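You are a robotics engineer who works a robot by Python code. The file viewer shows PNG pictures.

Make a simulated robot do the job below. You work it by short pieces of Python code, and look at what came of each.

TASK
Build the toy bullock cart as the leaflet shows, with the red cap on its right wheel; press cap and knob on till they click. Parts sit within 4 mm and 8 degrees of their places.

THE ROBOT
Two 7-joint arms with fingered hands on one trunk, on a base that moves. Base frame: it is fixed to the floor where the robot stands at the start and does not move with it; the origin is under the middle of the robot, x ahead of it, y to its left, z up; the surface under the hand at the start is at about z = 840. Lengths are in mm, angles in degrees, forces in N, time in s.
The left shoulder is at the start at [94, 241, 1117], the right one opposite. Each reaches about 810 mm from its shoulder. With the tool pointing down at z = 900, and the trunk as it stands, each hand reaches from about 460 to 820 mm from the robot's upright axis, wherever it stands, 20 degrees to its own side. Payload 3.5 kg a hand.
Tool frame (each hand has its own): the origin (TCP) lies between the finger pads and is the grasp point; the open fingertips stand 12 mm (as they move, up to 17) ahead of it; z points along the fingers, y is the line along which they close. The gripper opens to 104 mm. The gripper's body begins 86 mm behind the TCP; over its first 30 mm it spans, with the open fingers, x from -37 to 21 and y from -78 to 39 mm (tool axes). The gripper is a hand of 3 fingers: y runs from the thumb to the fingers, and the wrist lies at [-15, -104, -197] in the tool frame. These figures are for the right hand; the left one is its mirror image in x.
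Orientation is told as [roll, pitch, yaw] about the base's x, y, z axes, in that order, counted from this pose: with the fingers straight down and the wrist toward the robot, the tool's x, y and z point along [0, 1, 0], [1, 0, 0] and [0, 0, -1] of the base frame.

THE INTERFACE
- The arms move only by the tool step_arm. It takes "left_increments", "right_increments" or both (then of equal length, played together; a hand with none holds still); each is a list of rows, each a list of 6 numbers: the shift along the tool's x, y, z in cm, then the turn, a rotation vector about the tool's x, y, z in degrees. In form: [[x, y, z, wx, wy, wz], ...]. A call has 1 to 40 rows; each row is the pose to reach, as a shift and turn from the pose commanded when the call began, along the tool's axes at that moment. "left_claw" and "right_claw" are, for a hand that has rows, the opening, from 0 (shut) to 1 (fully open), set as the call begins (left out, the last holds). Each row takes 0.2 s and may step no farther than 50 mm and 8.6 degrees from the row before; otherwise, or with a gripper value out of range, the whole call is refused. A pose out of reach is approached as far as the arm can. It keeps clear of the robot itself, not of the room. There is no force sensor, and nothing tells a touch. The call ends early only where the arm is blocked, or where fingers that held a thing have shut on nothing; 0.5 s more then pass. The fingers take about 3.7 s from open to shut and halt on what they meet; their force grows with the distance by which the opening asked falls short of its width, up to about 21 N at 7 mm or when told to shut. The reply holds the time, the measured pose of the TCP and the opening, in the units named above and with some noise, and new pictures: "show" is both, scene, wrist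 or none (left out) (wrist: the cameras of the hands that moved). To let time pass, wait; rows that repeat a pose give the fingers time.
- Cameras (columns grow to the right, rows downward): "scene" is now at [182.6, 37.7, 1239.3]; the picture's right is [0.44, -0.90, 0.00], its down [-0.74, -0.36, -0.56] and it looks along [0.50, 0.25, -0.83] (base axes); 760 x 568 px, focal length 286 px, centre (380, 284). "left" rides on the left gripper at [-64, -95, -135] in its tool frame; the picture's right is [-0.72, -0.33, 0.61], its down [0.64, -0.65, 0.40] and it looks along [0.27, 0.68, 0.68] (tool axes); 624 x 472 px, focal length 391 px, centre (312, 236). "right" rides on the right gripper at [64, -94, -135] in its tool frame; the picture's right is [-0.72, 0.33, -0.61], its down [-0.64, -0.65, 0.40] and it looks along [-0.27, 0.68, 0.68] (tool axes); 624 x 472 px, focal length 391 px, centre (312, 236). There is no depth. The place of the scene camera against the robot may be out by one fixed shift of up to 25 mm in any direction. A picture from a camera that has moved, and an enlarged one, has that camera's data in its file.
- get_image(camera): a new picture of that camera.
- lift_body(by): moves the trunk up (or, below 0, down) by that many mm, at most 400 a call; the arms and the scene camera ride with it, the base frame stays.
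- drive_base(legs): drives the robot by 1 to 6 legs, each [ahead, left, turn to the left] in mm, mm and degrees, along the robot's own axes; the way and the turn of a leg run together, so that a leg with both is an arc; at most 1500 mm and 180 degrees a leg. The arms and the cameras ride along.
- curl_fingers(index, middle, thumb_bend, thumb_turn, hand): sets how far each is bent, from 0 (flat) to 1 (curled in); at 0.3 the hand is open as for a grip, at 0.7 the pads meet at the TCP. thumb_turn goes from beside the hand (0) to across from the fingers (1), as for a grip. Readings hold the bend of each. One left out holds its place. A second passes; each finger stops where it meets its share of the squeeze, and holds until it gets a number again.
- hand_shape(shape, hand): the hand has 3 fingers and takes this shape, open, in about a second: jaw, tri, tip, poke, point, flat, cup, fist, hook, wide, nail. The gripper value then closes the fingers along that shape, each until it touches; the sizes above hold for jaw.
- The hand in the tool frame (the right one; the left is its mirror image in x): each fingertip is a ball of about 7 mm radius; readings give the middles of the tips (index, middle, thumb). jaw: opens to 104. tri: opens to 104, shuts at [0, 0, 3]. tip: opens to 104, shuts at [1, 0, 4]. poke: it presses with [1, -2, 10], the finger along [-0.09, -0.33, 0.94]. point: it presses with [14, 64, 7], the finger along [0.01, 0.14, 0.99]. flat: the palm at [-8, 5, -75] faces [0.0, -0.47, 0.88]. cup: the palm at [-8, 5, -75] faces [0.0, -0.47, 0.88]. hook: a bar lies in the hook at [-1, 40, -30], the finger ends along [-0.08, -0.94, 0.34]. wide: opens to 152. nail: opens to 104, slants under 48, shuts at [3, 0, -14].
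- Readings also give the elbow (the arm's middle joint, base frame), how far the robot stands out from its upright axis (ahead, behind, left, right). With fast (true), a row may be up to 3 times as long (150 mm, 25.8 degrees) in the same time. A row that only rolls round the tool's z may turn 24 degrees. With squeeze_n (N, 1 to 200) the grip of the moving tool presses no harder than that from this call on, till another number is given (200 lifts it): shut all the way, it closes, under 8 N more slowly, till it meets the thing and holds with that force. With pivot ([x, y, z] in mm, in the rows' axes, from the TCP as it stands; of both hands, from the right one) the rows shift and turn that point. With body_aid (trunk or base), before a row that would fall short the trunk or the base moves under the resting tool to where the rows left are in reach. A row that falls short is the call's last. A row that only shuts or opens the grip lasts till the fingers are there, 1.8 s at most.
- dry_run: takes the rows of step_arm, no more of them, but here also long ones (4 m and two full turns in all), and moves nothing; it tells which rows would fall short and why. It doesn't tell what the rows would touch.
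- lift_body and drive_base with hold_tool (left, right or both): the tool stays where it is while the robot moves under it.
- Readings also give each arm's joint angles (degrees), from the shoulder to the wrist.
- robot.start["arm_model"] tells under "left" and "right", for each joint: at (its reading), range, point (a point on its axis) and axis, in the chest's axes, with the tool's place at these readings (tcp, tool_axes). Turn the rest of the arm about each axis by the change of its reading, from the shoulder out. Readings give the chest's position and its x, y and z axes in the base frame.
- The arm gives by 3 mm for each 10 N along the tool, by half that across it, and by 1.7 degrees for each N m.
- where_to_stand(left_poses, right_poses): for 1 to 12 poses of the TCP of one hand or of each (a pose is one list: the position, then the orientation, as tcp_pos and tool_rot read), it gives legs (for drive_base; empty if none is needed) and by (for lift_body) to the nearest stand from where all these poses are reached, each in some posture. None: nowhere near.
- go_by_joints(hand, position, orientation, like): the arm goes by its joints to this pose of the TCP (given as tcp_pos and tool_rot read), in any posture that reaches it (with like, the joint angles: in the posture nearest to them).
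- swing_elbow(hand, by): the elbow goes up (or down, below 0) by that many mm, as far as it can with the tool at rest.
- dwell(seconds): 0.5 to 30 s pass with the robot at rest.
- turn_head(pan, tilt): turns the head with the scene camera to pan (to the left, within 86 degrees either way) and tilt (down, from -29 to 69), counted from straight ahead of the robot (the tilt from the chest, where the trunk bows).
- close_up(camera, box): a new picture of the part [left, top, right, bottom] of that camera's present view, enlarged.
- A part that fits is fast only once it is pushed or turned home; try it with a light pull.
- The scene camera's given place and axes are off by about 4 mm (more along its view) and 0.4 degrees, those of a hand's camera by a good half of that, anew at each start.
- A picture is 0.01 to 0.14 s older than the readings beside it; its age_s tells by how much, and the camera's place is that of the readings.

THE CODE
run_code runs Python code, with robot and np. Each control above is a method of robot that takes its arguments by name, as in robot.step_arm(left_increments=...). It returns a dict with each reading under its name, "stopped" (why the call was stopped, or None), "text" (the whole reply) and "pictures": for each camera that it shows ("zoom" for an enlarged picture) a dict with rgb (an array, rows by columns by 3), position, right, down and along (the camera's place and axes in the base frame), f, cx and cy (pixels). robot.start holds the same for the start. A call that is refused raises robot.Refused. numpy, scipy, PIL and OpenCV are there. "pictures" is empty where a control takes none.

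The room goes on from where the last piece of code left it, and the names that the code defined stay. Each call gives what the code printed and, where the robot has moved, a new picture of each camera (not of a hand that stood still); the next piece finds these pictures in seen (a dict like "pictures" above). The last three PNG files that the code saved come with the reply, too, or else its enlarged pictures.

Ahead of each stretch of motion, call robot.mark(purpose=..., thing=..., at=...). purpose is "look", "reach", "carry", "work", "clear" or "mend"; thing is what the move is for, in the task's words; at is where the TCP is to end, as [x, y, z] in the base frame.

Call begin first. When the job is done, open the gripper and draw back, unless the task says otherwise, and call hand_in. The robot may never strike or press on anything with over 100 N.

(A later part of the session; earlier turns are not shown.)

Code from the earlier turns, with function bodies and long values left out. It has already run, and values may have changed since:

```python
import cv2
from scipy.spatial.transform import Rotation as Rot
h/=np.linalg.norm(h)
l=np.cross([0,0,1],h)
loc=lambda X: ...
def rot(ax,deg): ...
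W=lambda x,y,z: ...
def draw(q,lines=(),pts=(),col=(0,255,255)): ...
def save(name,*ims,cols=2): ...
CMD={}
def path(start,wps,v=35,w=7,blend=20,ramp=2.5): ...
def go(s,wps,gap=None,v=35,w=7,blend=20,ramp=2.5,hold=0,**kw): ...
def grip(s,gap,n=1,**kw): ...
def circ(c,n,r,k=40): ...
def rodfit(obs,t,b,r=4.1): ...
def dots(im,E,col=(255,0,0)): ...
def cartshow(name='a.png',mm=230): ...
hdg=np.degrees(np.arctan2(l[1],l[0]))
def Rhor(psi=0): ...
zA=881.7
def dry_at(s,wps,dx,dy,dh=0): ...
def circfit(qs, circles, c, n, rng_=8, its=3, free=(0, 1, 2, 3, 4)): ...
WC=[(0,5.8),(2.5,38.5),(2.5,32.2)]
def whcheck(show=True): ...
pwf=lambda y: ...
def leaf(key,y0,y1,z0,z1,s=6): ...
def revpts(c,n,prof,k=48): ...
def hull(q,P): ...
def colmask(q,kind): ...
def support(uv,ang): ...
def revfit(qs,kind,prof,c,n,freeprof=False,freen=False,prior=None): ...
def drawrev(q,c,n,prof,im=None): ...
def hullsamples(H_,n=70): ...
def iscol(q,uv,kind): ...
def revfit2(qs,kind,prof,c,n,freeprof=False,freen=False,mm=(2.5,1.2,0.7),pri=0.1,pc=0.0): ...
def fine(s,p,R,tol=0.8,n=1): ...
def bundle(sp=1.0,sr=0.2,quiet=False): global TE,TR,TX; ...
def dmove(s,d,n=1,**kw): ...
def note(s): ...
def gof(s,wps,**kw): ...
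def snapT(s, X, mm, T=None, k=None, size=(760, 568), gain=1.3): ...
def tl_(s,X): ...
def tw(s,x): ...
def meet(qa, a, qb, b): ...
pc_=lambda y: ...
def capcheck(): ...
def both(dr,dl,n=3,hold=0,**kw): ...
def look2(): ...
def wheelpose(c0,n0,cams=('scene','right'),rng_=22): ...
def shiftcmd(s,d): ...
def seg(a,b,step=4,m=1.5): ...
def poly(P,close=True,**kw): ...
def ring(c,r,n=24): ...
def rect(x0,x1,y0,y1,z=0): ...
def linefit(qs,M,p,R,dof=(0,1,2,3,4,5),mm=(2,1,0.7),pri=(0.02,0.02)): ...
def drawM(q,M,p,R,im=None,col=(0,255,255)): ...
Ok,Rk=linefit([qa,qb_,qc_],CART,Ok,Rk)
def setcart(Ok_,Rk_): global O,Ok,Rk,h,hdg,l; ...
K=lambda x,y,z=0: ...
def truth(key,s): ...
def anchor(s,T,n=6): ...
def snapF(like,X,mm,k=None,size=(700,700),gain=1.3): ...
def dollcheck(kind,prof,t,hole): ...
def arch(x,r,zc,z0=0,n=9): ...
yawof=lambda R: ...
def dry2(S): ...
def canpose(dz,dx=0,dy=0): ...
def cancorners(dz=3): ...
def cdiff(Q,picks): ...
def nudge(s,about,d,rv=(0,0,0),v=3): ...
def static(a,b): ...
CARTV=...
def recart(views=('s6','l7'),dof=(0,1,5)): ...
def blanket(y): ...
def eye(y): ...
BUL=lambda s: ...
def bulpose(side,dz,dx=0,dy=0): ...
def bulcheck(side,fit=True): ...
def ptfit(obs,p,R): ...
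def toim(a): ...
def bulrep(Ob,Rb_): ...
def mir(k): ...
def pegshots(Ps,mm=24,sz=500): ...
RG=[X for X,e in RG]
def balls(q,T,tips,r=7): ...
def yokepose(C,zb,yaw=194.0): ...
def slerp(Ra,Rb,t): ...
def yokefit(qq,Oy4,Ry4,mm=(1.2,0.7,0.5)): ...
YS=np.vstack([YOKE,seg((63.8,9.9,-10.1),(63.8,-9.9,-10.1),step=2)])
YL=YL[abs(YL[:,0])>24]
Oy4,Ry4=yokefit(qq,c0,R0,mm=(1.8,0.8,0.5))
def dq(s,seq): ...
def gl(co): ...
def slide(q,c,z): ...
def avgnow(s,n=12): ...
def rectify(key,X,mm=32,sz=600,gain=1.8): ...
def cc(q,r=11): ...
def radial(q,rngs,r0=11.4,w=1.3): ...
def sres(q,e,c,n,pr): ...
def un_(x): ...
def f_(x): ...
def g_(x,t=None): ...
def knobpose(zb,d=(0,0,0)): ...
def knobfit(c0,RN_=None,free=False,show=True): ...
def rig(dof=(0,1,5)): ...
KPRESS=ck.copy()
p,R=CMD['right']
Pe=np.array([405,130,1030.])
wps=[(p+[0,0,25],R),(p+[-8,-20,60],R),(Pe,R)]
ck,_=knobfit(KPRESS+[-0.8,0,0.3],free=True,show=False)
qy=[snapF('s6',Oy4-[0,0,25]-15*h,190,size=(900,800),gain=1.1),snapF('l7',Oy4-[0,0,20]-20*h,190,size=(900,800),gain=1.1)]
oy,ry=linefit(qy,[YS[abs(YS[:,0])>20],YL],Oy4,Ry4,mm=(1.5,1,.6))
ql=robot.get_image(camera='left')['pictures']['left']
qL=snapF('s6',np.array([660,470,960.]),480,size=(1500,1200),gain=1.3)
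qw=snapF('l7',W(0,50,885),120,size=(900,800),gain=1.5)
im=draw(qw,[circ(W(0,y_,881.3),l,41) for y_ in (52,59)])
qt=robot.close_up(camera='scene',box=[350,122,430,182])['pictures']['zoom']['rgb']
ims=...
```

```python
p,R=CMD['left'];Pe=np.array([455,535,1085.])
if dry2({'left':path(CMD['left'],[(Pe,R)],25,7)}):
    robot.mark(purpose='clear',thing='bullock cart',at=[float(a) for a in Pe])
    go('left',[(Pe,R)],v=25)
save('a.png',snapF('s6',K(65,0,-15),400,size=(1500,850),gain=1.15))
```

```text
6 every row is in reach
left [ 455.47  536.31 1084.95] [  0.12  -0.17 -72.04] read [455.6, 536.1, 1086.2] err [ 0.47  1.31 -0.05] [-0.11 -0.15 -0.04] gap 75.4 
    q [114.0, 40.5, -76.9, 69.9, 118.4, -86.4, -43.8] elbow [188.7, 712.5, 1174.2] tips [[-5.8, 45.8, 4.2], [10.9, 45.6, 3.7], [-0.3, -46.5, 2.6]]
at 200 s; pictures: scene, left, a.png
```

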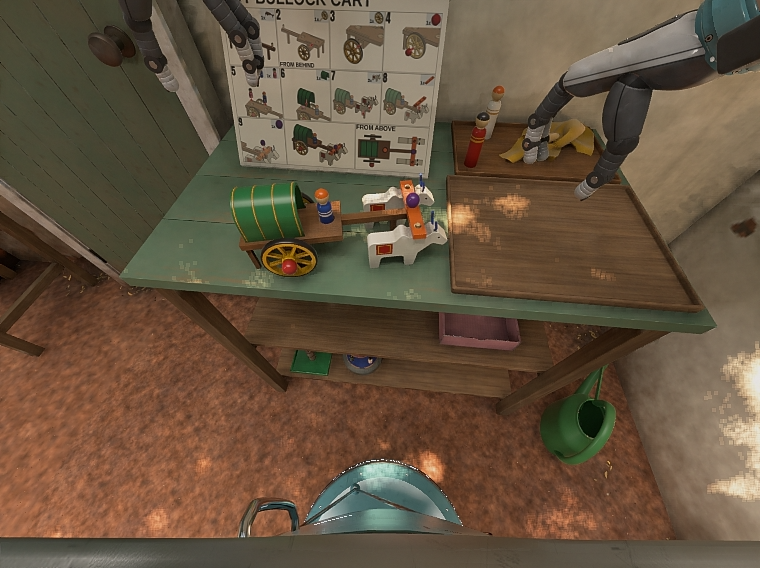

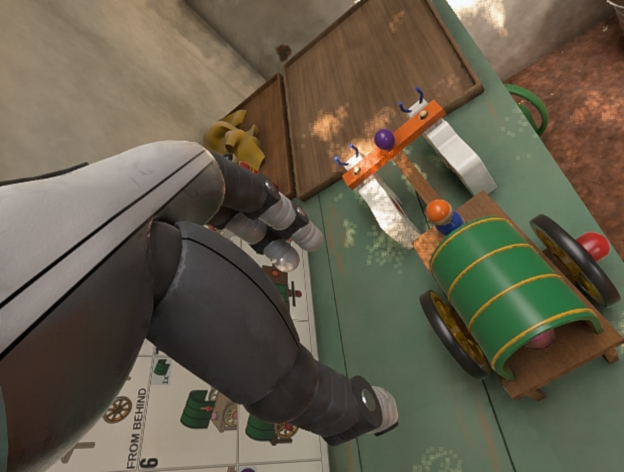

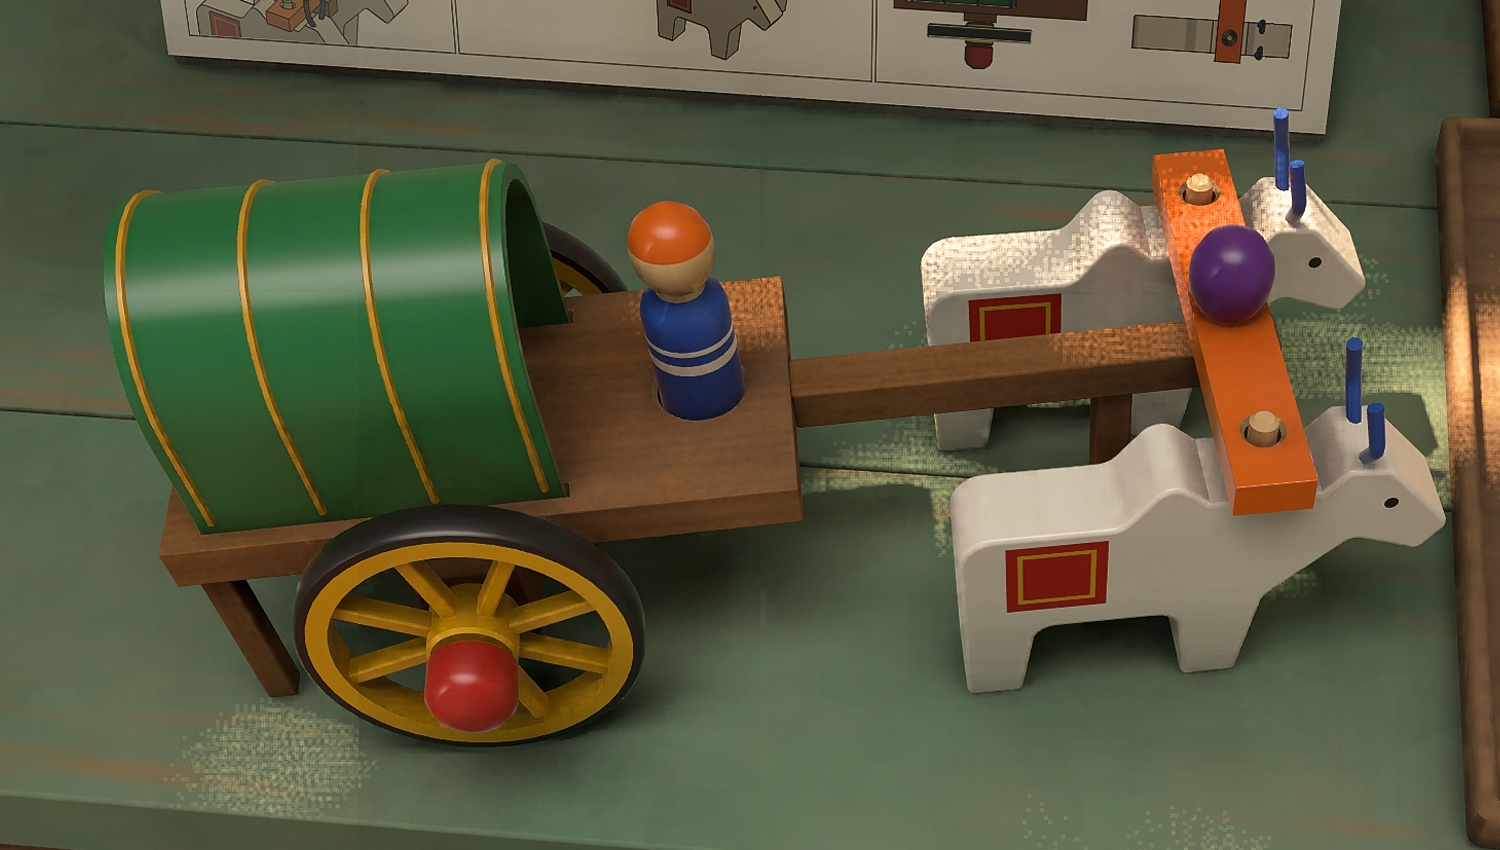

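Request:
hand_in()

```text
Handed in.
```

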